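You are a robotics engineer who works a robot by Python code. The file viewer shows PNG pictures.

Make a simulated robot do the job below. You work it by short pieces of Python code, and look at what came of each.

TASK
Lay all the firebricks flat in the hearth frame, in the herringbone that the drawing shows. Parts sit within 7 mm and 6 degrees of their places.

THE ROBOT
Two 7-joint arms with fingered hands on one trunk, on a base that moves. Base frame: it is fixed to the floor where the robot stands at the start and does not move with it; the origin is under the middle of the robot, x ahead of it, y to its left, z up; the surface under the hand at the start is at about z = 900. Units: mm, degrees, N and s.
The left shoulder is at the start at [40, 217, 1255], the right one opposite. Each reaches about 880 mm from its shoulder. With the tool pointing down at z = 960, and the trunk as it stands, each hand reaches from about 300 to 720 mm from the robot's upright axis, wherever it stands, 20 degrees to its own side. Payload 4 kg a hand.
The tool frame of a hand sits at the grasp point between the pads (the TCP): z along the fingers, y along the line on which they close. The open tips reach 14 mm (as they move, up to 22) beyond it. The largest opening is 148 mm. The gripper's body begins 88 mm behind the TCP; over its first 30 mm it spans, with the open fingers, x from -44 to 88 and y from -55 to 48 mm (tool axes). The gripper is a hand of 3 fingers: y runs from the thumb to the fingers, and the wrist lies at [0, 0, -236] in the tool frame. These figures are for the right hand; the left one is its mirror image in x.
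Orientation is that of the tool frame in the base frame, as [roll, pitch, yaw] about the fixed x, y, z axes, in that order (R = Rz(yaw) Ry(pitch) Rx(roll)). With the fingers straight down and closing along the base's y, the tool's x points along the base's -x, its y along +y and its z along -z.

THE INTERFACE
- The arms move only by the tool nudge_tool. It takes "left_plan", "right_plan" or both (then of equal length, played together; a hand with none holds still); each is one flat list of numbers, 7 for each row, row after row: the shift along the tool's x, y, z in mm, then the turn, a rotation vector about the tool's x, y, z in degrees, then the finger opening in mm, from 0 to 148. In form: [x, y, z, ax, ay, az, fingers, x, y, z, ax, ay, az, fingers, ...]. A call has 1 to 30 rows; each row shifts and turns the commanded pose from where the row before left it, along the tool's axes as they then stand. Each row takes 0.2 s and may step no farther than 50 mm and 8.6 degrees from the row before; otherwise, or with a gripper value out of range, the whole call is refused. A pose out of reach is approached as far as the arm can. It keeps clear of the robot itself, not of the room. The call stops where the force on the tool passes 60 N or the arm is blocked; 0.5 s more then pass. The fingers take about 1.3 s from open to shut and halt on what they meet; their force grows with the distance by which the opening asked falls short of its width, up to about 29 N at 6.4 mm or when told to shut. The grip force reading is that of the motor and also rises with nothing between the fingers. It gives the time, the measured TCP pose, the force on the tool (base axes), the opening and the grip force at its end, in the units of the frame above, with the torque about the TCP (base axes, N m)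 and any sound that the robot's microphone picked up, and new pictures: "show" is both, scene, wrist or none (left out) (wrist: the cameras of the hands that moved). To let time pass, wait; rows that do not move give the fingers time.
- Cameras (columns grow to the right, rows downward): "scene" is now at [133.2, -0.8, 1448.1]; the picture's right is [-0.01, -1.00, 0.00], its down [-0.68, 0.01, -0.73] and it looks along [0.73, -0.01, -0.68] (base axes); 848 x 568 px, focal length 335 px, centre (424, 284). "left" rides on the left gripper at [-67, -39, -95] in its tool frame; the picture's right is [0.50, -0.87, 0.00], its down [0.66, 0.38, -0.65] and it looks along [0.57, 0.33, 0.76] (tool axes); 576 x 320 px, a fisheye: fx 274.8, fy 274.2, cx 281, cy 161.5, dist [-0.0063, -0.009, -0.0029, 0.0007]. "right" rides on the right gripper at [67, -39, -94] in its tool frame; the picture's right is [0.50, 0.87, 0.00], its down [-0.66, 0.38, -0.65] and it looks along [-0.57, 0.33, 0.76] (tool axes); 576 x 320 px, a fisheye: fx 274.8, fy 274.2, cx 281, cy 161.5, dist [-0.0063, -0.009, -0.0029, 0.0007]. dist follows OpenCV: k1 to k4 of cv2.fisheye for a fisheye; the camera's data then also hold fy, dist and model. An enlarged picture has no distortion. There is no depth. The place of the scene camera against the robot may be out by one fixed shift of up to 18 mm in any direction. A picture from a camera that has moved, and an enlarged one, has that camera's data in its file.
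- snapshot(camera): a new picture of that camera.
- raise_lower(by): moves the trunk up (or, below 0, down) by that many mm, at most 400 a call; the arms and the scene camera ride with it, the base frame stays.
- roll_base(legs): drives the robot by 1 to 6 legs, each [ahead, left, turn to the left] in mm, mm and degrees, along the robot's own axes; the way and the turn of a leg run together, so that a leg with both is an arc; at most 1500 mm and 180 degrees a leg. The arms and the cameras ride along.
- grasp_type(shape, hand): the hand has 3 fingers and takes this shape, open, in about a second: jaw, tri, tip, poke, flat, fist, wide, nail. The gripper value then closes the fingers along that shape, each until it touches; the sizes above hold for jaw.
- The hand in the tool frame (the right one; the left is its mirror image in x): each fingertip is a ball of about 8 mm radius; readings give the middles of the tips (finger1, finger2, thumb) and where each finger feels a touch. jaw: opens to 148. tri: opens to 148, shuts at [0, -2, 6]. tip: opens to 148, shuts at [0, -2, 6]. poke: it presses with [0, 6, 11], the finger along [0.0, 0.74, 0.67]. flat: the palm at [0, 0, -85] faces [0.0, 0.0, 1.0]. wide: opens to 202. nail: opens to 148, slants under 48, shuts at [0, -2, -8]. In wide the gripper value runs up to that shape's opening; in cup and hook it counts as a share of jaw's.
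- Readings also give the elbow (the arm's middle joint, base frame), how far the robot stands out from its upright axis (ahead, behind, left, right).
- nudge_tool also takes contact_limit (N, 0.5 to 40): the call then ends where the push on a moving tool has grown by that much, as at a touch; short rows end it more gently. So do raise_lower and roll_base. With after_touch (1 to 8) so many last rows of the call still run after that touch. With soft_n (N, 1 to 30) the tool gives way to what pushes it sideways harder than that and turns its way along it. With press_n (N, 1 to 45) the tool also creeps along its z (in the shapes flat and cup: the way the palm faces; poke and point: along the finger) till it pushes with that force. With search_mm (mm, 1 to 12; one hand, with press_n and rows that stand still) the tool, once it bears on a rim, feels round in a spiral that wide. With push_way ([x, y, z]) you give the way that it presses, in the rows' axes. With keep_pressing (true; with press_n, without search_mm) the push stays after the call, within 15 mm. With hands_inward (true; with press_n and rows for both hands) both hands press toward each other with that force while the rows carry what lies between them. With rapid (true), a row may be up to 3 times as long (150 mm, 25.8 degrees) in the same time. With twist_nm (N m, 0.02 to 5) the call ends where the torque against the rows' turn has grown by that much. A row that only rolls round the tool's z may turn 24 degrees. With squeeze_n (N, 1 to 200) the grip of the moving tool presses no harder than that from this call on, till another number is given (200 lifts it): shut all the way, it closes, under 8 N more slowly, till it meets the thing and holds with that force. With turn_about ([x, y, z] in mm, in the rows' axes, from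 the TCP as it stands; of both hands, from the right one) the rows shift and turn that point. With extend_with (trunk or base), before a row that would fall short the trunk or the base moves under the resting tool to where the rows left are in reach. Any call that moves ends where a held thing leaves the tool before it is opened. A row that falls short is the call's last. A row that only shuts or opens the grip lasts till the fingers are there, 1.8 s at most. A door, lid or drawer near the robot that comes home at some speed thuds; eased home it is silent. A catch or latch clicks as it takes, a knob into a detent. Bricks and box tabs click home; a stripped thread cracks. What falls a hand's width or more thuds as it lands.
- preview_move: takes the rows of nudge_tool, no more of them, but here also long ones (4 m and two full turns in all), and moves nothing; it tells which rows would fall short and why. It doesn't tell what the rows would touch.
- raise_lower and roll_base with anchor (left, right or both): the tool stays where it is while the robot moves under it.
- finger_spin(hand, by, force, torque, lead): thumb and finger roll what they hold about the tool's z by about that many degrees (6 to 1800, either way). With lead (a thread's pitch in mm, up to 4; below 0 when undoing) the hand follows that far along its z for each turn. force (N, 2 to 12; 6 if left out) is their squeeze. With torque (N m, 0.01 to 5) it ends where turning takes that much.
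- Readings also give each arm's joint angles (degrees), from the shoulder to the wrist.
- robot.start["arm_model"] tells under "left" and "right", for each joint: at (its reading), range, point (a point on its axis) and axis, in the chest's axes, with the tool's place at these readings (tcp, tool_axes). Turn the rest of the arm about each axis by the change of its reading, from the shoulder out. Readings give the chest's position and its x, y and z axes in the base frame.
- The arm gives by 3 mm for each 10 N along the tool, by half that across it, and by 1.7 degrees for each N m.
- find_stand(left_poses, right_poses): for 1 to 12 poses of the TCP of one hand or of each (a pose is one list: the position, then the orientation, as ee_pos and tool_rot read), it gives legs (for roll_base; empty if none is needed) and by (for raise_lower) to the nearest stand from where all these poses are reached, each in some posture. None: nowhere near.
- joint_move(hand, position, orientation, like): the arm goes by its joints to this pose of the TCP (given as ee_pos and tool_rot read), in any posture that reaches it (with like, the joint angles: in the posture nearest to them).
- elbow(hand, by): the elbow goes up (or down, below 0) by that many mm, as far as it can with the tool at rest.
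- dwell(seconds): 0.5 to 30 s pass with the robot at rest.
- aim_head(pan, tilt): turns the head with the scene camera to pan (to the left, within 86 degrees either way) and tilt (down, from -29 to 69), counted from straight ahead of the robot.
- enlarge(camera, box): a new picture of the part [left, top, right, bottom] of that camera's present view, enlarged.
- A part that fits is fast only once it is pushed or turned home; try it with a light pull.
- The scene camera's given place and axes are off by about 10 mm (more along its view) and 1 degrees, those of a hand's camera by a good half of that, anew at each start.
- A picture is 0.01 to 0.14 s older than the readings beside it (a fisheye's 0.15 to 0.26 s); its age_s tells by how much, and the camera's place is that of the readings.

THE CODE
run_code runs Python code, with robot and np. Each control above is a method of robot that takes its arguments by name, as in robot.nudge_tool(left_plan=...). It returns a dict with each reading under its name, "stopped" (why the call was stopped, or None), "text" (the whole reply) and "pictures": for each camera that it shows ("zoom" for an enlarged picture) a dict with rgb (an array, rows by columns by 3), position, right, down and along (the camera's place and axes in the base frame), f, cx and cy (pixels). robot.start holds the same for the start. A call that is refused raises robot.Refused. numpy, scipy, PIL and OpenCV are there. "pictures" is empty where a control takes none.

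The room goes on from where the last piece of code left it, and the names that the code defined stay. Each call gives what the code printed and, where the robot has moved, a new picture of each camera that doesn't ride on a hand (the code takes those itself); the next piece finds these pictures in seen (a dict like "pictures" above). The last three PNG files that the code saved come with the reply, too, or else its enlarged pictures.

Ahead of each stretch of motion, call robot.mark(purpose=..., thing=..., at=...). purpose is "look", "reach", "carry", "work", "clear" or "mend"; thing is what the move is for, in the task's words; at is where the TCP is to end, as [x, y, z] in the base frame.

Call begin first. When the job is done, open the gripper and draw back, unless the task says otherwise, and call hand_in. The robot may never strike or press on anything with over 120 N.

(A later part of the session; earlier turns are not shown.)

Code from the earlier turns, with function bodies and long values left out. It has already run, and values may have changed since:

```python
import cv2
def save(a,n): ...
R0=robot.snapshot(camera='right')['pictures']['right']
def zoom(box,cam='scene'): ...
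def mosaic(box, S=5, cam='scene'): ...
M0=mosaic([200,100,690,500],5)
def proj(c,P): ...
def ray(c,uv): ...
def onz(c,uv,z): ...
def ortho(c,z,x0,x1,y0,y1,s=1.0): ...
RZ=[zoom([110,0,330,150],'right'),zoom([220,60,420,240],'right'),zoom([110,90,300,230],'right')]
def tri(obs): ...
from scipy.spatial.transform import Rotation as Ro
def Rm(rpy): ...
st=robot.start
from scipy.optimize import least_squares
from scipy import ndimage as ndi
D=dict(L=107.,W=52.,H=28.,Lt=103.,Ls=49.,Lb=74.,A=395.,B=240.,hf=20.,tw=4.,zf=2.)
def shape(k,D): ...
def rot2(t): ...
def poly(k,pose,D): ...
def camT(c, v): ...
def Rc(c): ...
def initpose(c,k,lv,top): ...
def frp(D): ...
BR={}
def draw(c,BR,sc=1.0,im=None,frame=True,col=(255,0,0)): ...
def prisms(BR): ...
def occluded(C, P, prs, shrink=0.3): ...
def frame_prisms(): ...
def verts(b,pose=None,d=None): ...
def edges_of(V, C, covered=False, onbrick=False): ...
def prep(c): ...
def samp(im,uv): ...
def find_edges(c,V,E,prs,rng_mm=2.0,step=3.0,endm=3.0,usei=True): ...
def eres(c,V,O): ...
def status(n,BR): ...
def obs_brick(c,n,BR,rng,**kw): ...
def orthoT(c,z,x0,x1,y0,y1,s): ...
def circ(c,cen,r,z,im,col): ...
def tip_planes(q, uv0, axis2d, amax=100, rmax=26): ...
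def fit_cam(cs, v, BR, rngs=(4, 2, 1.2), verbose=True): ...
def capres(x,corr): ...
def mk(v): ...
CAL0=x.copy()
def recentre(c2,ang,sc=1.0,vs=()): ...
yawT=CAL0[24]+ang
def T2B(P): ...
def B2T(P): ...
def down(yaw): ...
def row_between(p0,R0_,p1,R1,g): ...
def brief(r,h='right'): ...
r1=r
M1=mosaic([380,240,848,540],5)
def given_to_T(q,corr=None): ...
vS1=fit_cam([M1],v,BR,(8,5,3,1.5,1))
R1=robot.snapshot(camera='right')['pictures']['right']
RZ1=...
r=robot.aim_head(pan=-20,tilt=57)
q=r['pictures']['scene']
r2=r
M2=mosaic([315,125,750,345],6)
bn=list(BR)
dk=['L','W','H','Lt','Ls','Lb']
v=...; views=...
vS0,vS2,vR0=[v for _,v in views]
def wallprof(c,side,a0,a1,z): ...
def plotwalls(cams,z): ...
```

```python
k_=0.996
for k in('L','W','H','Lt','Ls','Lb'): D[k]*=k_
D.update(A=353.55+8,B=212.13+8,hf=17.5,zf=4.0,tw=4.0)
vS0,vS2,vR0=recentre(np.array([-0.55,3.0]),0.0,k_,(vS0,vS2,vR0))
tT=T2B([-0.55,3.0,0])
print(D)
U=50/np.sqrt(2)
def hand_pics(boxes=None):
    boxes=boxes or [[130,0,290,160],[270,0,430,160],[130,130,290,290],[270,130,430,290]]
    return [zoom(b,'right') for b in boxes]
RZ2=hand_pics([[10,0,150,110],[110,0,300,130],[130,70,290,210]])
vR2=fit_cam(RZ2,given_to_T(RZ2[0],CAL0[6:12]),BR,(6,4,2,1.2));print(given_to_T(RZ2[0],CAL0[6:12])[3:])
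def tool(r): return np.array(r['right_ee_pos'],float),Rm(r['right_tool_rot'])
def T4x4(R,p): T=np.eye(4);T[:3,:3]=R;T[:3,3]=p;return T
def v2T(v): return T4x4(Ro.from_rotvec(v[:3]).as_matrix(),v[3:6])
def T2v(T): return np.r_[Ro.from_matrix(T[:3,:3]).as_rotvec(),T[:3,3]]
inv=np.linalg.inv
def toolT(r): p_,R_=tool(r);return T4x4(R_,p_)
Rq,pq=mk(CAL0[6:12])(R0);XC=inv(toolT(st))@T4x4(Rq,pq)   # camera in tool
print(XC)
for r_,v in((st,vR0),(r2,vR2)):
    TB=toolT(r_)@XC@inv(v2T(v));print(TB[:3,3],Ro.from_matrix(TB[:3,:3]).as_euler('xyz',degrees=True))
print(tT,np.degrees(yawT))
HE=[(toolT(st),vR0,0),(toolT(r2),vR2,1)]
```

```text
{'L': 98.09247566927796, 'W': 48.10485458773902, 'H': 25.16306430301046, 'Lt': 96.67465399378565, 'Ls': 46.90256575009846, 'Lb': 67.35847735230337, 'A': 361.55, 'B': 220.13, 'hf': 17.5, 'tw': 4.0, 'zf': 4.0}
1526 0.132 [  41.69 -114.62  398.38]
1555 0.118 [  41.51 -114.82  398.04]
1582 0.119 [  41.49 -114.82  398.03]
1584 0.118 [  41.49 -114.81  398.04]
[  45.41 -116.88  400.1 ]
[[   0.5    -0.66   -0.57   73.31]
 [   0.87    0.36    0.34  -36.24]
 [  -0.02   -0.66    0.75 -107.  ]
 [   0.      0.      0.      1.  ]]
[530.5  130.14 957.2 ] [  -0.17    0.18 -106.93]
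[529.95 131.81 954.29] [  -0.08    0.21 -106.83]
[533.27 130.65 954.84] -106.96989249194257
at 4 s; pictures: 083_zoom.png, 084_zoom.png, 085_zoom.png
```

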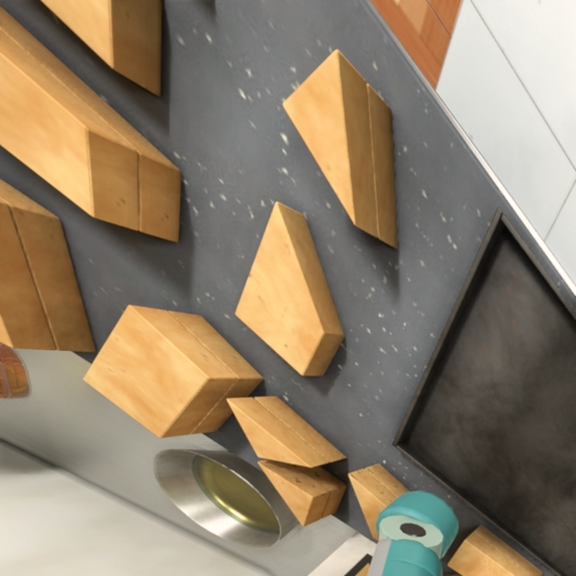

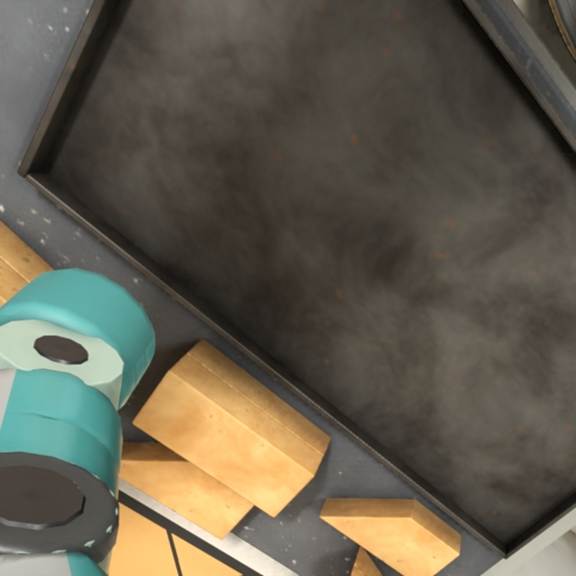

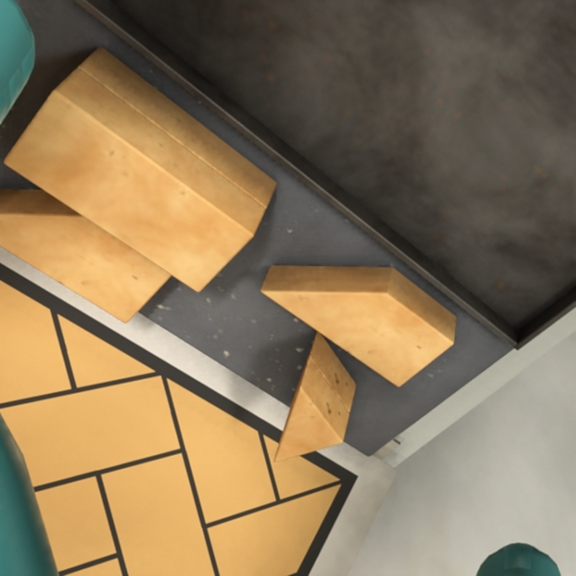

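```python
TB=T4x4(Ro.from_euler('z',-106.9,degrees=True).as_matrix(),[530.2,131.0,955.5])  # table -> base
def T2B(P): return TB[:3,:3]@np.asarray(P,float)+TB[:3,3]
def B2T(P): return TB[:3,:3].T@(np.asarray(P,float)-TB[:3,3])
def wrap(a): return (a+180)%360-180
def tpose(r):
    T=inv(TB)@toolT(r);e=Ro.from_matrix(T[:3,:3]).as_euler('xyz',degrees=True);return T[:3,3],np.array([wrap(e[0]-180),e[1],e[2]])
pp,ee=tpose(r2);print(pp,ee)
CMD=dict(p=(v2T(vR2)@inv(XC))[:3,3].copy(),yaw=ee[2],g=148.)
print(CMD)
def mkpath(B,yawB,gB,v1=0,v2=0,k1=0,k2=0,A=None,s0=7,s1=5,vmax=44,gspan=(0,1),yspan=(0,1),acc=0.55):
    A=A or CMD;a=np.array(A['p'],float);B=np.array(B,float);ez=np.array([0,0,1.])
    a1=a+v1*ez;b1=B+v2*ez;t=np.linspace(0,1,300)[:,None]
    c1=a1+k1*ez if k1 else a1+(b1-a1)/3*[1,1,0.3];c2=b1+k2*ez if k2 else b1-(b1-a1)/3
    mid=(1-t)**3*a1+3*t*(1-t)**2*c1+3*t**2*(1-t)*c2+t**3*b1
    sm=np.r_[0,np.cumsum(np.linalg.norm(np.diff(mid,axis=0),axis=1))];sm=sm/max(sm[-1],1e-9) if sm[-1]>1e-6 else t[:,0]
    def ease(u,sp):
        u=np.clip((u-sp[0])/(sp[1]-sp[0]),0,1);return 0.6*u+0.4*(3*u*u-2*u**3)
    n1=int(v1*2);n2=int(v2*2)
    P=np.r_[np.linspace(a,a1,n1,endpoint=False).reshape(-1,3),mid,np.linspace(B,b1,n2,endpoint=False)[::-1].reshape(-1,3)]
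    Y=A['yaw']+(yawB-A['yaw'])*np.r_[np.zeros(n1),ease(sm,yspan),np.ones(n2)]
    G=A['g']+(gB-A['g'])*np.r_[np.zeros(n1),ease(sm,gspan),np.ones(n2)]
    ds=np.linalg.norm(np.diff(P,axis=0),axis=1);s=np.r_[0,np.cumsum(ds)];sc=(s[1:]+s[:-1])/2
    lim=np.minimum(vmax,np.minimum(np.sqrt(s0**2+2*14*acc*sc),np.sqrt(s1**2+2*12*acc*(s[-1]-sc))))
    cost=np.r_[0,np.cumsum(np.maximum(ds/lim,np.abs(np.diff(Y))/8.3)+1e-9)];N=max(int(np.ceil(cost[-1])),1);u=np.linspace(0,cost[-1],N+1)[1:]
    return [dict(p=np.array([np.interp(x,cost,P[:,i]) for i in range(3)]),yaw=float(np.interp(x,cost,Y)),g=float(np.interp(x,cost,G))) for x in u]
def rows_of(W,A=None):
    A=A or CMD;out=[]
    for w in W:
        R_=down(A['yaw']);out+=list(R_.T@(w['p']-A['p']))+[0,0,-(w['yaw']-A['yaw']),w['g']];A=w
    return [float(v) for v in out]
def tips_xy(w,g=None):
    r=8+(w['g'] if g is None else g)/2;a=np.radians(w['yaw']+np.array([-30,-150,90]));return w['p'][:2]+r*np.c_[np.cos(a),np.sin(a)]
def pdist(P,Q):
    # signed distance of points P to convex ccw polygon Q
    P=np.atleast_2d(P);e=np.roll(Q,-1,0)-Q;d=P[:,None]-Q[None];t=np.clip((d*e).sum(2)/(e*e).sum(1),0,1)
    ds=np.linalg.norm(d-t[...,None]*e,axis=2).min(1);ins=((e[:,0]*d[...,1]-e[:,1]*d[...,0])>0).all(1)
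    return np.where(ins,-ds,ds)
def ppdist(A,B):
    best=-1e9
    for P,Q in((A,B),(B,A)):
        e=np.roll(P,-1,0)-P;n=np.c_[e[:,1],-e[:,0]]/np.linalg.norm(e,axis=1)[:,None]
        best=max(best,((Q@n.T).min(0)-(n*P).sum(1)).max())
    return best if best<0 else min(pdist(A,B).min(),pdist(B,A).min())
def clearance(W,skip=(),held=None,A=None,gheld=None):
    # smallest gap of tips (radius 9) and of held brick to the rest, per row
    prs=[q for q in prisms(BR) if q[0] not in skip]+frame_prisms();A=A or CMD;out=[]
    for w in W:
        m=(1e9,'')
        for f in(0.33,0.66,1.0):
            x=dict(p=A['p']+(w['p']-A['p'])*f,yaw=A['yaw']+(w['yaw']-A['yaw'])*f,g=A['g']+(w['g']-A['g'])*f);T=tips_xy(x,gheld);zc=x['p'][2]-5
            if held: Q=shape(held['k'],D)@rot2(held['rel'][2]+np.radians(x['yaw'])).T+x['p'][:2]+rot2(np.radians(x['yaw']))@held['rel'][:2];zb=x['p'][2]+held['dz']
            for n,P,z0,z1 in prs:
                d=np.hypot(max(pdist(T,P).min(),0),max(zc-z1,0))-9
                m=min(m,(d,'tip-'+n))
                if held:
                    dd=ppdist(Q,P);d=np.hypot(max(dd,0),max(zb-z1,0)) if(dd>0 or zb>z1) else max(dd,zb-z1);m=min(m,(d,'brick-'+n))
        out.append(m);A=w
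    return out
LOG=[]
def run(W,preview=True,**kw):
    global CMD,LAST
    for i in range(0,len(W),30):
        Wp=W[i:i+30];rows=rows_of(Wp)
        if preview:
            t=robot.preview_move(right_plan=rows)['text']
            if not t.startswith('every row'): print('PREVIEW',t);raise RuntimeError('out of reach')
        r=robot.nudge_tool(right_plan=rows,**kw);LAST=r
        if r['stopped'] is None: CMD=dict(p=Wp[-1]['p'].copy(),yaw=Wp[-1]['yaw'],g=Wp[-1]['g'])
        pp,ee=tpose(r);LOG.append((dict(CMD),r))
        print(f"t{r['time_s']} n{len(Wp)} stop={r['stopped']} cmd",CMD['p'],round(CMD['yaw'],1),'read-cmd',pp-CMD['p'],ee[:2],round(wrap(ee[2]-CMD['yaw']),2),'F',r['right_force'],'w',r['right_gripper_width'],r['right_gripper_force'],'j',r['right_joint angles'],'chest z',r['chest position'][2])
        if r['stopped'] is not None: print(r['text']);return r
    return r
def mark(purpose,thing,p): robot.mark(purpose=purpose,thing=thing,at=[round(float(v),1) for v in T2B(p)])
def tri_grasp(k,rt=8.5):
    L=D['Ls'] if k=='S' else D['Lb'];h=L/np.sqrt(2);r=(h+rt*(1+np.sqrt(2)))/(1+np.sqrt(2)*np.cos(np.radians(15)))
    c=(h-(r-rt))/np.sqrt(2);return np.array([c,c]),45.,r
c,a,rr=tri_grasp('G');b=BR['G'];gp=b['pose'][:2]+rot2(b['pose'][2])@c;gy=np.degrees(b['pose'][2])+a-90
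print(gp,gy,rr)
W=mkpath(np.r_[gp,57],gy,54,v2=8,k2=110)
print(len(W),min(clearance(W)))
mark('reach','big triangular firebrick',W[-1]['p'])
r=run(W)
print(r['right_fingertips'])
```

```text
[-13.73 -55.59 289.6 ] [  0.   -0.2 -72.9]
{'p': array([-14.14, -55.53, 290.68]), 'yaw': np.float64(-72.89999999999999), 'g': 148.0}
[394.76 -77.15] 1.0653202503671224 28.803769933061325
16 (np.float64(20.52887528407699), 'tip-T4')
t8.1 n16 stop=None cmd [394.76 -77.15  57.  ] 1.1 read-cmd [ 1.43 -0.53  1.7 ] [0.  0.2] 0.03 F [-0.1, 0.0, -0.2] w 53.9 0.1 j [106.9, 112.6, -101.1, 125.8, -133.4, 120.1, -11.1] chest z 1254.3
[[30.7, 17.2, 5.9], [-29.9, 17.6, 6.0], [-0.1, -35.7, 6.4]]
at 8 s; pictures: scene
```

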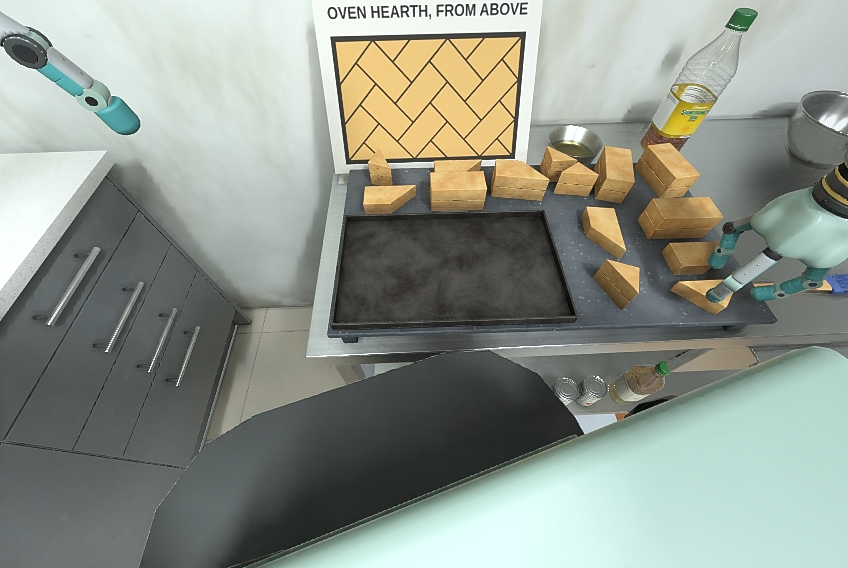

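```python
M3=mosaic([315,10,830,345],5)
vS3=fit_cam([M3],vS2,BR,(4,2,1.2));print(vS3[3:]-vS2[3:],np.degrees((Ro.from_rotvec(vS3[:3])*Ro.from_rotvec(vS2[:3]).inv()).as_rotvec()))
def cmdT(c=None): c=c or CMD;return T4x4(down(c['yaw']),c['p'])
HP=hand_pics([[130,0,300,170],[260,0,430,170],[130,120,300,290],[260,120,430,290]])
v=T2v(cmdT()@XC);vR3=fit_cam(HP,v,BR,(6,4,2,1.2));print(v[3:])
Tt=v2T(vR3)@inv(XC);print(Tt[:3,3],Ro.from_matrix(Tt[:3,:3]).as_euler('xyz',degrees=True))
ims=[draw(camT(c,vR3),BR) for c in HP]
save(np.vstack([np.hstack(ims[:2]),np.hstack(ims[2:])]),'h.png')
q=zoom([660,190,840,320]);im=draw(camT(q,vS3),BR)
for t in r['right_fingertips']:
    P=Tt[:3,3]+Tt[:3,:3]@np.array(t);cq=camT(q,vS3);u=proj(cq,P);cv2.circle(im,(int(u[0]),int(u[1])),int(8*q['f']/((P-cq['position'])@cq['along'])),(255,255,0),1)
save(im,'o.png')
r3=r
```

```text
1495 0.109 [ -49.59 -328.14  453.3 ]
1508 0.109 [ -49.59 -328.13  453.3 ]
1505 0.11 [ -49.58 -328.12  453.3 ]
[ 2.94 -1.48  0.03] [ 0.04  0.12 -0.04]
255 0.071 [467.24 -42.57 164.77]
265 0.065 [467.32 -42.8  164.67]
275 0.058 [467.31 -42.62 164.75]
281 0.056 [467.31 -42.64 164.77]
[467.39 -39.55 164.  ]
[394.44 -79.09  57.55] [-179.54    0.05    0.83]
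at 8 s; pictures: h.png, o.png
```

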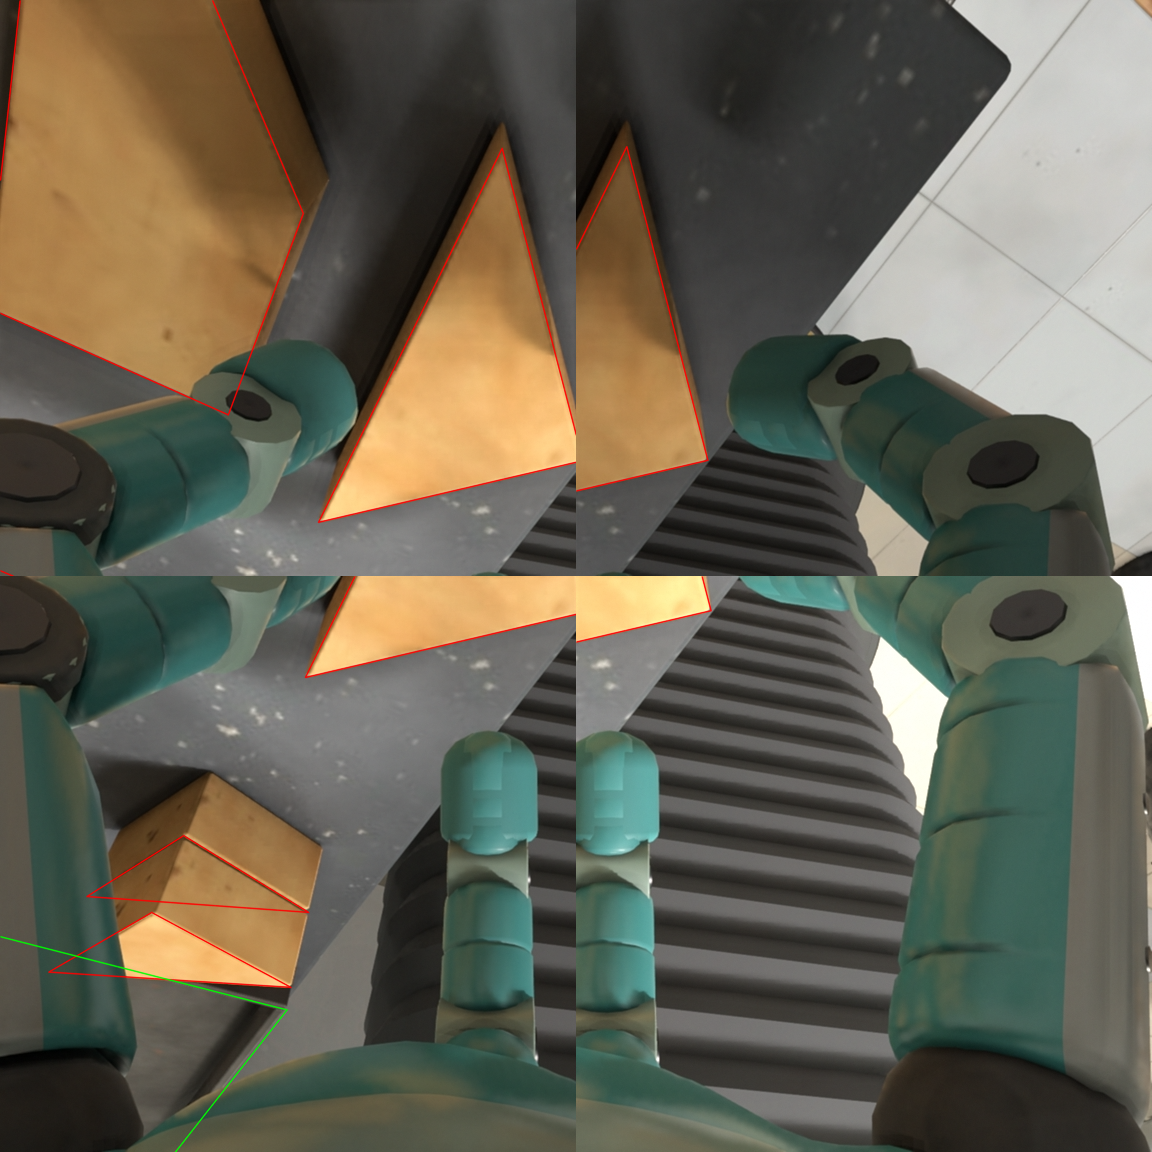

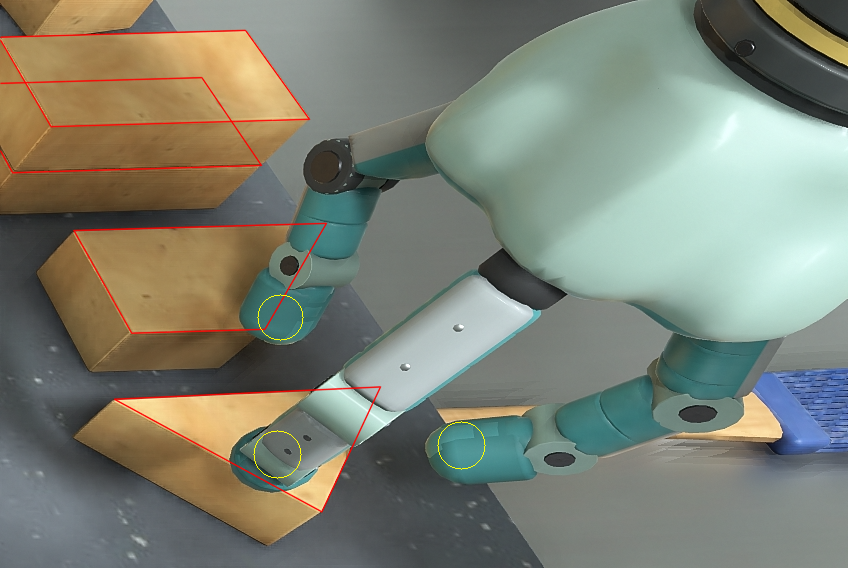

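```python
def finger_view(c,Tt,tip,toff,s=8):
    er=np.r_[tip[:2],0]/np.linalg.norm(tip[:2]);ez=np.array([0,0,1.]);et=np.cross(ez,er)
    Rr_,Zz=np.meshgrid(np.arange(0,100,1/s),np.arange(-80,25,1/s))
    P=Rr_[...,None]*er+Zz[...,None]*ez+toff*et;P=P@Tt[:3,:3].T+Tt[:3,3]
    uv=proj(c,P).astype(np.float32)-.5;im=cv2.remap(c['rgb'],uv[...,0],uv[...,1],cv2.INTER_LINEAR)
    for g in range(0,100,10): cv2.line(im,(g*s,0),(g*s,105*s),(255,255,255),1);cv2.putText(im,str(g),(g*s+2,14),0,.5,(255,255,0))
    for g in range(-80,25,10): cv2.line(im,(0,(g+80)*s),(100*s,(g+80)*s),(255,255,255),1);cv2.putText(im,str(g),(2,(g+80)*s-2),0,.5,(255,255,0))
    cv2.circle(im,(int(np.linalg.norm(tip[:2])*s),int((tip[2]+80)*s)),8*s,(255,0,0),1);return im
ft=np.array(r3['right_fingertips']);cq=camT(q,vS3)
save(np.hstack([finger_view(cq,Tt,ft[0],0),finger_view(cq,Tt,ft[0],10.5)]),'o.png')
```

```text
at 8 s; pictures: o.png
```

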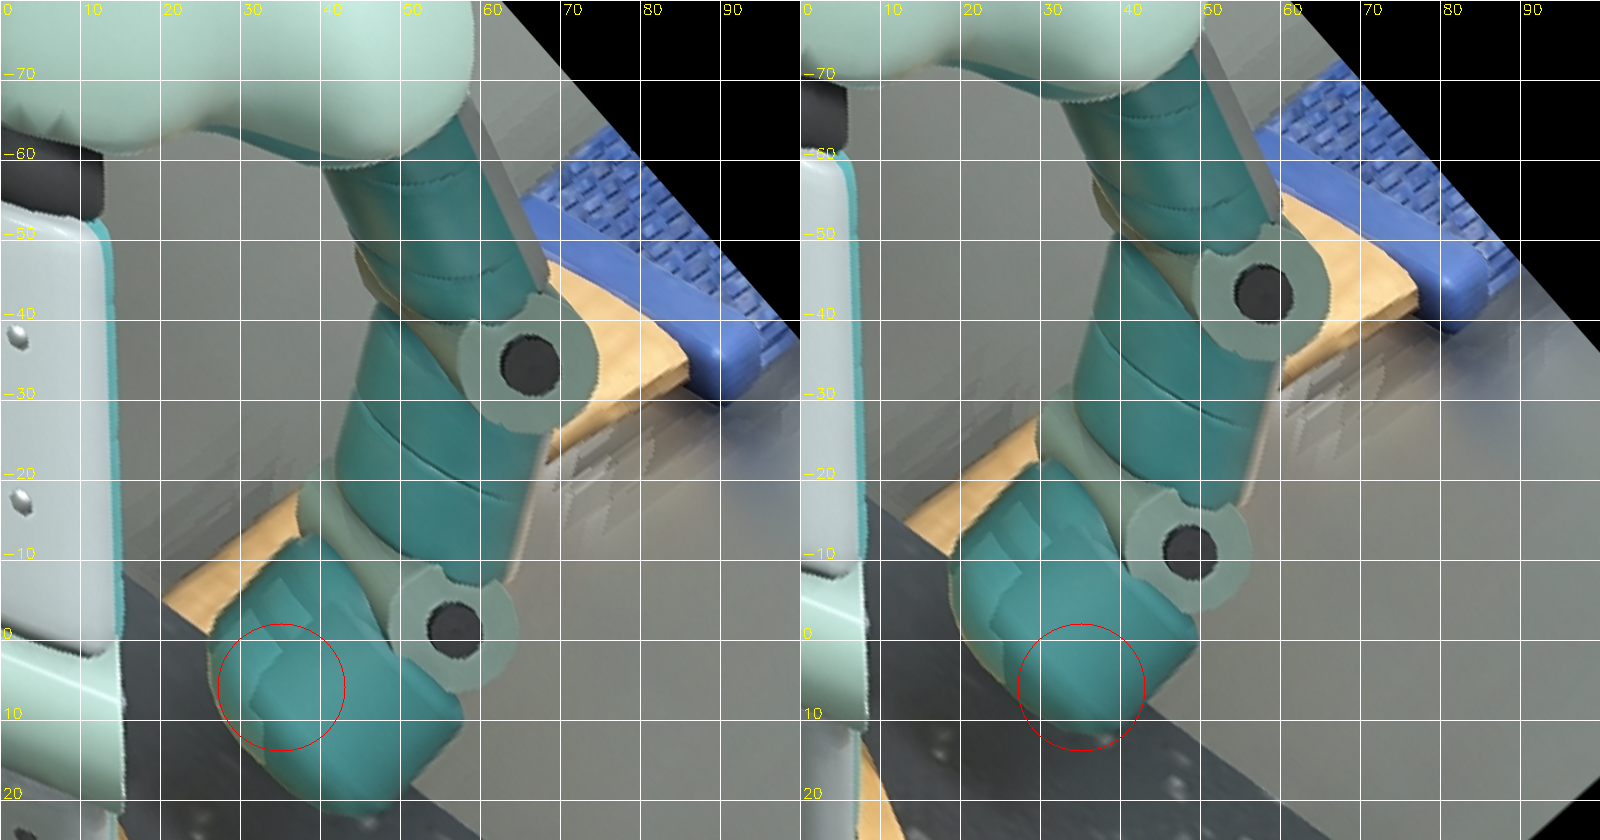

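```python
HE.append((toolT(r3),vR3,1))
def clearance(W,skip=(),held=None,A=None,gheld=None,rt=9):
    prs=[q for q in prisms(BR) if q[0] not in skip]+frame_prisms();A=A or CMD;out=[]
    for w in W:
        m=(1e9,'')
        for f in(0.33,0.66,1.0):
            x=dict(p=A['p']+(w['p']-A['p'])*f,yaw=A['yaw']+(w['yaw']-A['yaw'])*f,g=A['g']+(w['g']-A['g'])*f);g=x['g'] if gheld is None else gheld
            FP=[(0,0),(3.4,4.2),(6.7,8.5),(13.4,17),(17,28),(20,38),(23,49)]
            T=np.concatenate([tips_xy(x,g+2*dr) for dr,h in FP]);zc=x['p'][2]-6+np.repeat([h for dr,h in FP],3)
            if held: Q=shape(held['k'],D)@rot2(held['rel'][2]+np.radians(x['yaw'])).T+x['p'][:2]+rot2(np.radians(x['yaw']))@held['rel'][:2];zb=x['p'][2]+held['dz']
            for n,P,z0,z1 in prs:
                if np.linalg.norm(P.mean(0)-x['p'][:2])>(400 if n=='fr' else 200): continue
                d=np.hypot(np.maximum(pdist(T,P),0),np.maximum(zc-z1,0)).min()-rt
                m=min(m,(round(float(d),1),'tip-'+n))
                if held:
                    dd=ppdist(Q,P);d=np.hypot(max(dd,0),max(zb-z1,0)) if(dd>0 or zb>z1) else max(dd,zb-z1);m=min(m,(round(float(d),1),'brick-'+n))
        out.append(m);A=w
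    return out
def rebase(Tt,yaw=True):
    # the commanded pose, as the hand camera places it on the table
    CMD['p']=Tt[:3,3].copy()
    if yaw: CMD['yaw']+=wrap(np.degrees(np.arctan2(Tt[1,0]-Tt[0,1]*-1,Tt[0,0]-Tt[1,1]))-CMD['yaw'])
rebase(Tt,yaw=False)
W=mkpath(np.r_[gp,D['H']-4.5+6],gy,47,v2=12,s0=6,s1=4,vmax=12)
print(len(W),clearance(W),clearance(W,skip=['G']))
mark('reach','big triangular firebrick',W[-1]['p'])
r=run(W,contact_limit=5)
if r['stopped'] is None:
    r=run([dict(CMD,g=0.)],squeeze_n=10);print(r['text'])
```

```text
4 [(13.9, 'tip-G'), (5.9, 'tip-G'), (2.1, 'tip-G'), (1.0, 'tip-T4')] [(15.2, 'tip-T4'), (9.5, 'tip-T4'), (4.0, 'tip-T4'), (1.0, 'tip-T4')]
t9.9 n4 stop=None cmd [394.76 -77.15  26.66] 1.1 read-cmd [1.76 0.09 2.14] [-0.3  0.2] -0.07 F [2.1, 0.3, 0.5] w 47.1 0.0 j [109.4, 112.8, -109.0, 125.1, -134.2, 114.3, -8.3] chest z 1254.5
t11.1 n1 stop=None cmd [394.76 -77.15  26.66] 1.1 read-cmd [1.83 0.22 2.04] [-0.2  0.2] -0.07 F [0.8, -0.2, 0.1] w 36.9 6.7 j [109.4, 112.9, -109.0, 125.1, -134.3, 114.2, -8.3] chest z 1254.5
time_s: 11.1
left_ee_pos: [532.7, 497.7, 1270.0]
left_tool_rot: [180.0, -0.1, -179.8]
left_force: [0.5, 0.0, 0.4]
left_mean force: [0.13, -0.01, 0.17]
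left_torque: [-0.04, 0.02, 0.0]
left_gripper_width: 148.1
left_gripper_force: 0.2
left_shape: jaw
left_fingertips: [[-70.9, 41.3, 6.3], [71.1, 41.4, 5.9], [0.0, -81.7, 5.9]]
left_joint angles: [126.8, 40.7, -93.2, 105.1, -103.2, 128.3, -68.6]
left_elbow: [398.7, 734.9, 1431.9]
right_ee_pos: [341.3, -226.1, 984.2]
right_tool_rot: [179.8, 0.2, -105.9]
right_force: [0.8, -0.2, 0.1]
right_mean force: [-0.06, -0.02, 0.27]
right_torque: [-0.03, 0.02, -0.02]
right_gripper_width: 36.9
right_gripper_force: 6.7
right_shape: jaw
right_fingertips: [[23.6, 13.7, 5.9], [-22.2, 13.4, 5.4], [0.4, -24.2, 6.2]]
right_touch: [[18.8, 10.3, 5.8], [-18.2, 10.5, 6.3], [0.7, -20.2, 5.9]]
right_joint angles: [109.4, 112.9, -109.0, 125.1, -134.3, 114.2, -8.3]
right_elbow: [60.5, -263.5, 1212.4]
right joints allow a turn about the tool's z of: [200.0, -170.0]
trunk travel left (down, up): [-425.0, 81.0]
robot x, y, heading: [123.2, 304.4, 0.2]
stands out: [503.0, 276.0, 496.0, 635.0]
chest position: [128.7, 302.0, 1254.5]
chest axes: [[1.0, 0.004, -0.0026], [-0.004, 1.0, 0.0013], [0.0026, -0.0012, 1.0]]
head pan, tilt: [-20.0, 57.0]
at 11 s; pictures: scene
```

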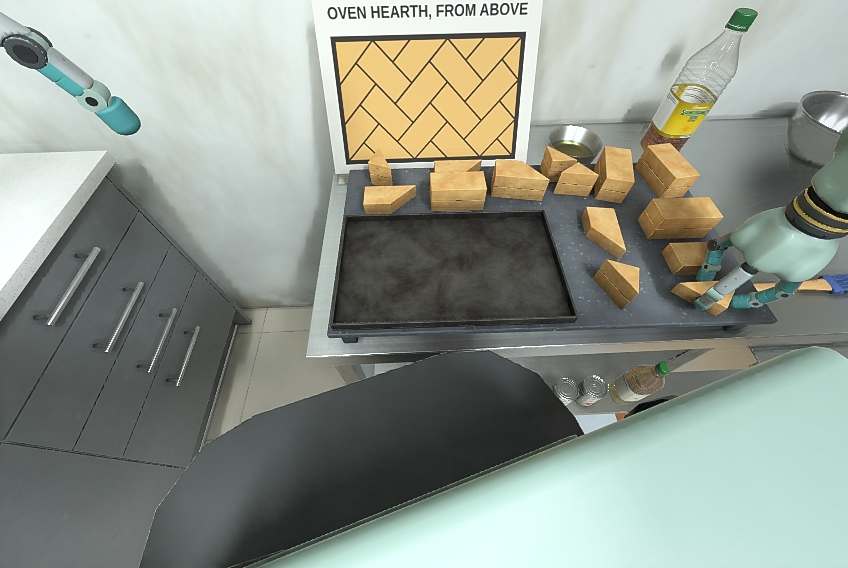

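```python
r4=r
HP=hand_pics([[150,10,310,170],[250,10,410,170],[150,110,310,270],[250,110,410,270]])
BRo={n:b for n,b in BR.items() if n!='G'}
vR4=fit_cam(HP,T2v(cmdT()@XC),BR,(4,2,1.2))
Tt=v2T(vR4)@inv(XC);print(Tt[:3,3],Ro.from_matrix(Tt[:3,:3]).as_euler('xyz',degrees=True))
ims=[draw(camT(c,vR4),BR) for c in HP]
save(np.vstack([np.hstack(ims[:2]),np.hstack(ims[2:])]),'h.png')
q=zoom([660,225,800,319]);cq=camT(q,vS3);im=draw(cq,BR)
save(im,'o.png')
ft=np.array(r4['right_fingertips'])
save(np.hstack([finger_view(cq,Tt,ft[0],0),finger_view(cq,Tt,ft[0],10.5)]),'m.png')
```

```text
225 0.19 [466.71 -35.33 132.07]
246 0.155 [466.63 -34.55 131.89]
236 0.13 [466.52 -34.64 131.43]
[392.94 -76.05  26.52] [178.13   0.65   1.31]
at 11 s; pictures: h.png, o.png, m.png
```

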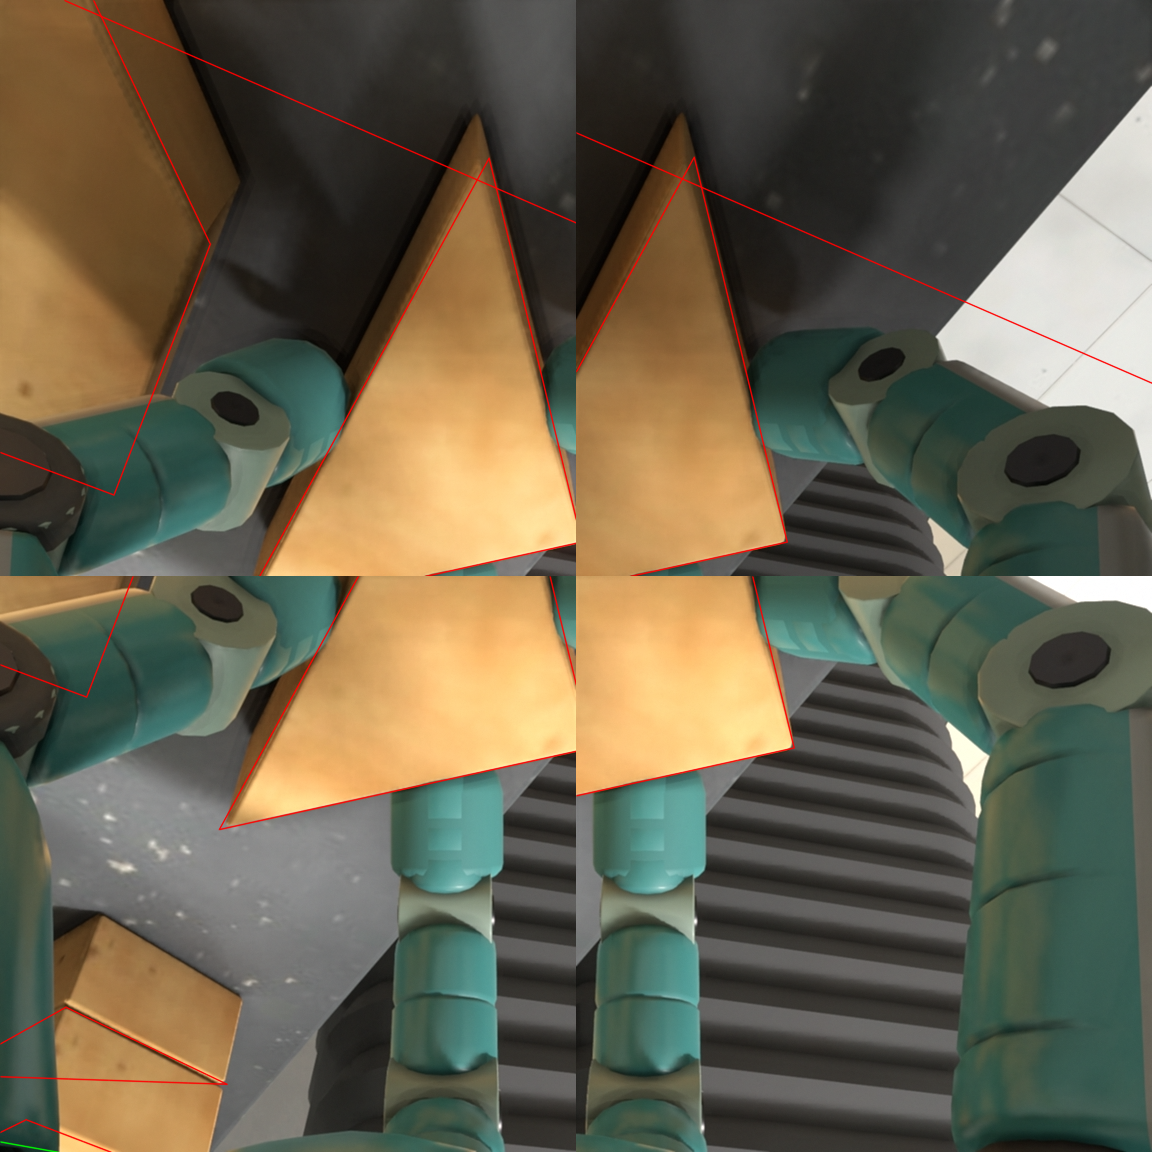

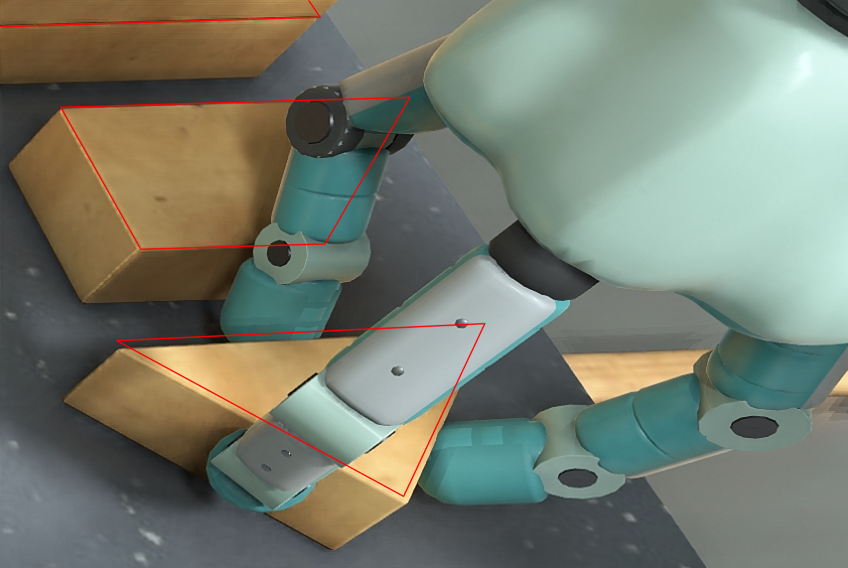

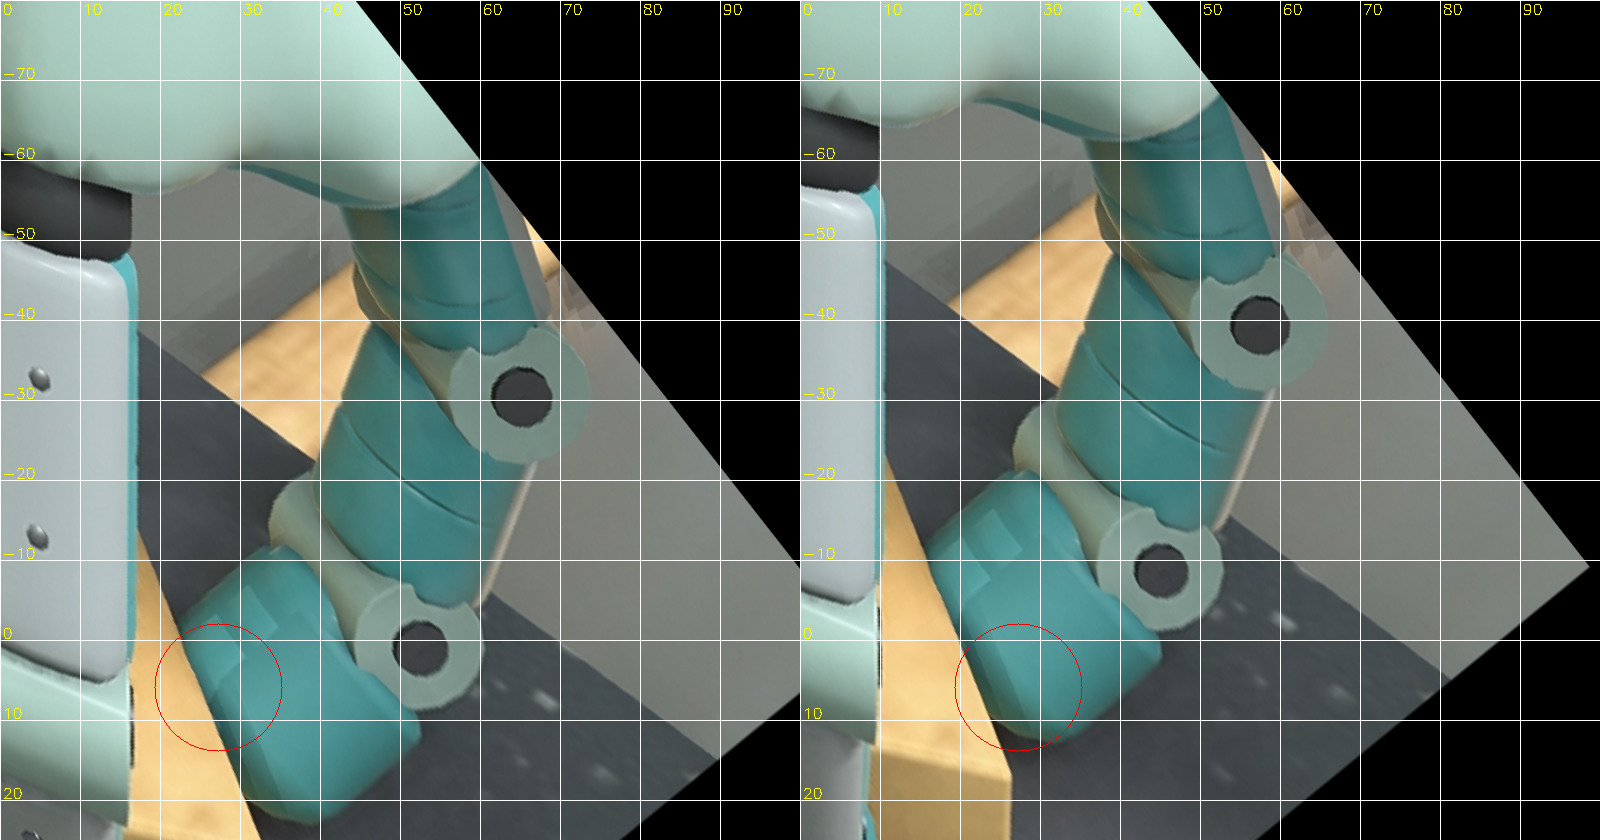

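```python
RHO=[0.8,0.5]
def V0(k):
    P=shape(k,D);n=len(P);return np.r_[np.c_[P,np.full(n,D['H'])],np.c_[P,np.zeros(n)]]
def Tflat(pose,z): return T4x4(Ro.from_euler('z',pose[2]).as_matrix(),[pose[0],pose[1],z])
def app(T,V): return V@T[:3,:3].T+T[:3,3]
def miter(V,i,j):
    n=len(V)//2;up=(V[0]-V[n]);up=up/np.linalg.norm(up)
    def fn(a): e=V[(a+1)%n]-V[a%n];x=np.cross(e,up);return x/np.linalg.norm(x)
    if j<n: a,b=up,fn(i)
    elif i>=n: a,b=-up,fn(i-n)
    else: a,b=fn(i),fn(i-1)
    return (a+b)/(1+a@b)
def find_edges(c,V,E,prs,rng_mm=2.0,step=2.5,endm=3.0,usei=True):
    ch=prep(c);C=c['position'];out=[];cen=proj(c,V.mean(0));Hh,Ww=c['rgb'].shape[:2];n=len(V)//2;tcen=proj(c,V[:n].mean(0))
    if ((V-C)@c['along']).min()<15: return np.zeros((0,11))
    for i,j,ty in E:
        if ty=='i' and (not usei or j>=n): continue
        Ln=np.linalg.norm(V[j]-V[i]);m=max(int((Ln-2*endm)/step),2);ts=np.linspace(endm/Ln,1-endm/Ln,m)
        P=V[i]+ts[:,None]*(V[j]-V[i]);uv=proj(c,P)
        if np.linalg.norm(uv[-1]-uv[0])<3: continue
        ppm=c['f']/((P-C)@c['along']).mean();r=max(rng_mm*ppm,2.5);ss=np.arange(-r-4,r+4.01,0.5)
        ok=(uv[:,0]>r+5)&(uv[:,0]<Ww-r-5)&(uv[:,1]>r+5)&(uv[:,1]<Hh-r-5)
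        if not ok.any(): continue
        if prs: ok&=~occluded(C,P,prs,-0.4 if j<n else -1.0)
        if not ok.any(): continue
        tv=proj(c,P+(V[j]-V[i])/Ln*0.5)-uv;tv/=np.linalg.norm(tv,axis=1)[:,None];nv=np.c_[tv[:,1],-tv[:,0]]
        if ((uv-(tcen if j<n else cen))*nv).sum()<0: nv=-nv
        N3=np.cross(V[j]-V[i],V[i]-C);N3/=np.linalg.norm(N3)
        if (proj(c,P[m//2]+N3*.3)-uv[m//2])@nv[m//2]<0: N3=-N3
        mt=miter(V,i,j);kap=(N3@mt-1) if ty!='i' else (N3@mt)*(1-1/np.linalg.norm(mt))
        al=np.linspace(-1,1,5)*min(step/2*ppm,5)
        G=uv[:,None,None,:]+ss[None,:,None,None]*nv[:,None,None,:]+al[None,None,:,None]*tv[:,None,None,:]
        po=samp(ch['o'],G).mean(2);pl=samp(ch['l'],G).mean(2);pr=samp(ch['rb'],G).mean(2)
        for q in np.where(ok)[0]:
            if ty=='i':
                g=ndi.gaussian_filter1d(-np.gradient(pl[q]),max(0.35*ppm*2,0.5));thr=1.0*min(1,2.6/ppm)
            else: g=-np.gradient(po[q]);thr=2.0
            gw=g*np.exp(-0.5*(ss/(r*1.2))**2);gw[:7]=0;gw[-7:]=0;k=gw.argmax()
            if g[k]<thr or k<=7 or k>=len(ss)-8: continue
            if pr[q,k-7]<0.25: continue
            if ty=='i' and pr[q,k+7]<0.25: continue
            den=g[k-1]-2*g[k]+g[k+1];dk_=0.5*(g[k-1]-g[k+1])/den if den<0 else 0
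            s=ss[k]+np.clip(dk_,-1,1)*0.5
            clean=ty!='i' and pr[q,k+7]<0.25
            w=(1.0 if clean else 0.5 if ty=='i' else 0.7)*(0.6 if ty=='b' else 1)
            vert=(i<n)!=(j<n)
            out.append((i,j,ts[q],*(uv[q]+s*nv[q]),*nv[q],w/ppm,{'s':0,'i':1,'b':2}[ty],0 if vert else kap*w,kap*w if vert else 0))
    return np.array(out).reshape(-1,11)
def eres(c,V,O,rho=None):
    if len(O)==0: return np.zeros(0)
    rho=RHO if rho is None else rho
    i=O[:,0].astype(int);j=O[:,1].astype(int);P=V[i]+O[:,2:3]*(V[j]-V[i])
    return ((proj(c,P)-O[:,3:5])*O[:,5:7]).sum(1)*O[:,7]-rho[0]*O[:,9]-rho[1]*O[:,10]
def obs_brick(c,n,BR,rng,extra=(),**kw):
    V=verts(BR[n]);cov,on=status(n,BR);prs=[q for q in prisms(BR) if q[0]!=n and (BR[n].get('lv') is None or q[0][:2]!=n[:2])]+frame_prisms()+list(extra)
    return find_edges(c,V,edges_of(V,c['position'],cov,on),prs,rng,**kw)
views=[([M0],vS0),([M3],vS3),(RZ,vR0),(RZ2,vR2)]
bn=list(BR);dk=['L','W','H','Lt','Ls','Lb']
for rng in(1.2,1.0):
    OBS=[]
    for vi,(cs,v) in enumerate(views):
        for c in cs:
            prep(c)
            for i,n in enumerate(bn):
                o=obs_brick(camT(c,v),n,BR,rng)
                if len(o): OBS.append((vi,c,i,o))
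    nv=len(views);x0=np.r_[np.concatenate([v for _,v in views]),[D[k] for k in dk],np.concatenate([BR[n]['pose'] for n in bn]),RHO];o0=6*nv+6
    def res(x):
        d=dict(D);d.update(zip(dk,x[6*nv:o0]));Vs=[verts(BR[n],x[o0+3*i:o0+3+3*i],d) for i,n in enumerate(bn)]
        cc={(vi,id(c)):camT(c,x[6*vi:6*vi+6]) for vi,(cs,v) in enumerate(views) for c in cs}
        r=[eres(cc[vi,id(c)],Vs[i],o,x[-2:]) for vi,c,i,o in OBS]
        for i,n in enumerate(bn):
            if n.endswith('u'): r.append((x[o0+3*i:o0+3+3*i]-x[o0-3+3*i:o0+3*i])*[.3,.3,15])
        r.append((x[3:6]-x0[3:6])*10);r.append([(Ro.from_rotvec(x[:3])*Ro.from_rotvec(x0[:3]).inv()).as_rotvec()[2]*5000])
        return np.concatenate(r)
    sol=least_squares(res,x0,loss='soft_l1',f_scale=0.15,x_scale='jac',max_nfev=12);x=sol.x
    views=[(cs,x[6*i:6*i+6].copy()) for i,(cs,v) in enumerate(views)];D.update(zip(dk,map(float,x[6*nv:o0])));RHO=list(x[-2:])
    for i,n in enumerate(bn): BR[n]['pose']=x[o0+3*i:o0+3+3*i].copy();BR[n]['z']=BR[n]['lv']*D['H']
    print(len(sol.fun),np.median(np.abs(sol.fun)),{k:round(float(D[k]),2) for k in dk},RHO)
print([v[3:]-w[3:] for (_,v),w in zip(views,(vS0,vS3,vR0,vR2))])
vS0,vS3,vR0,vR2=[v for _,v in views]
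save(plotwalls([camT(M0,vS0),camT(M3,vS3)],17.5),'o.png')
```

```text
8021 0.0833279230433349 {'L': 98.13, 'W': 48.31, 'H': 25.11, 'Lt': 97.13, 'Ls': 47.71, 'Lb': 68.03} [np.float64(0.32556415490247786), np.float64(0.5552127818287592)]
7931 0.0830968931980555 {'L': 98.12, 'W': 48.3, 'H': 25.11, 'Lt': 97.12, 'Ls': 47.71, 'Lb': 68.03} [np.float64(0.32071445973097495), np.float64(0.5534014610754259)]
[array([-0.  ,  0.  ,  0.01]), array([ 0.64, -0.09, -0.85]), array([0.21, 0.11, 0.29]), array([ 0.31, -0.58, -0.81])]
at 11 s; pictures: o.png
```

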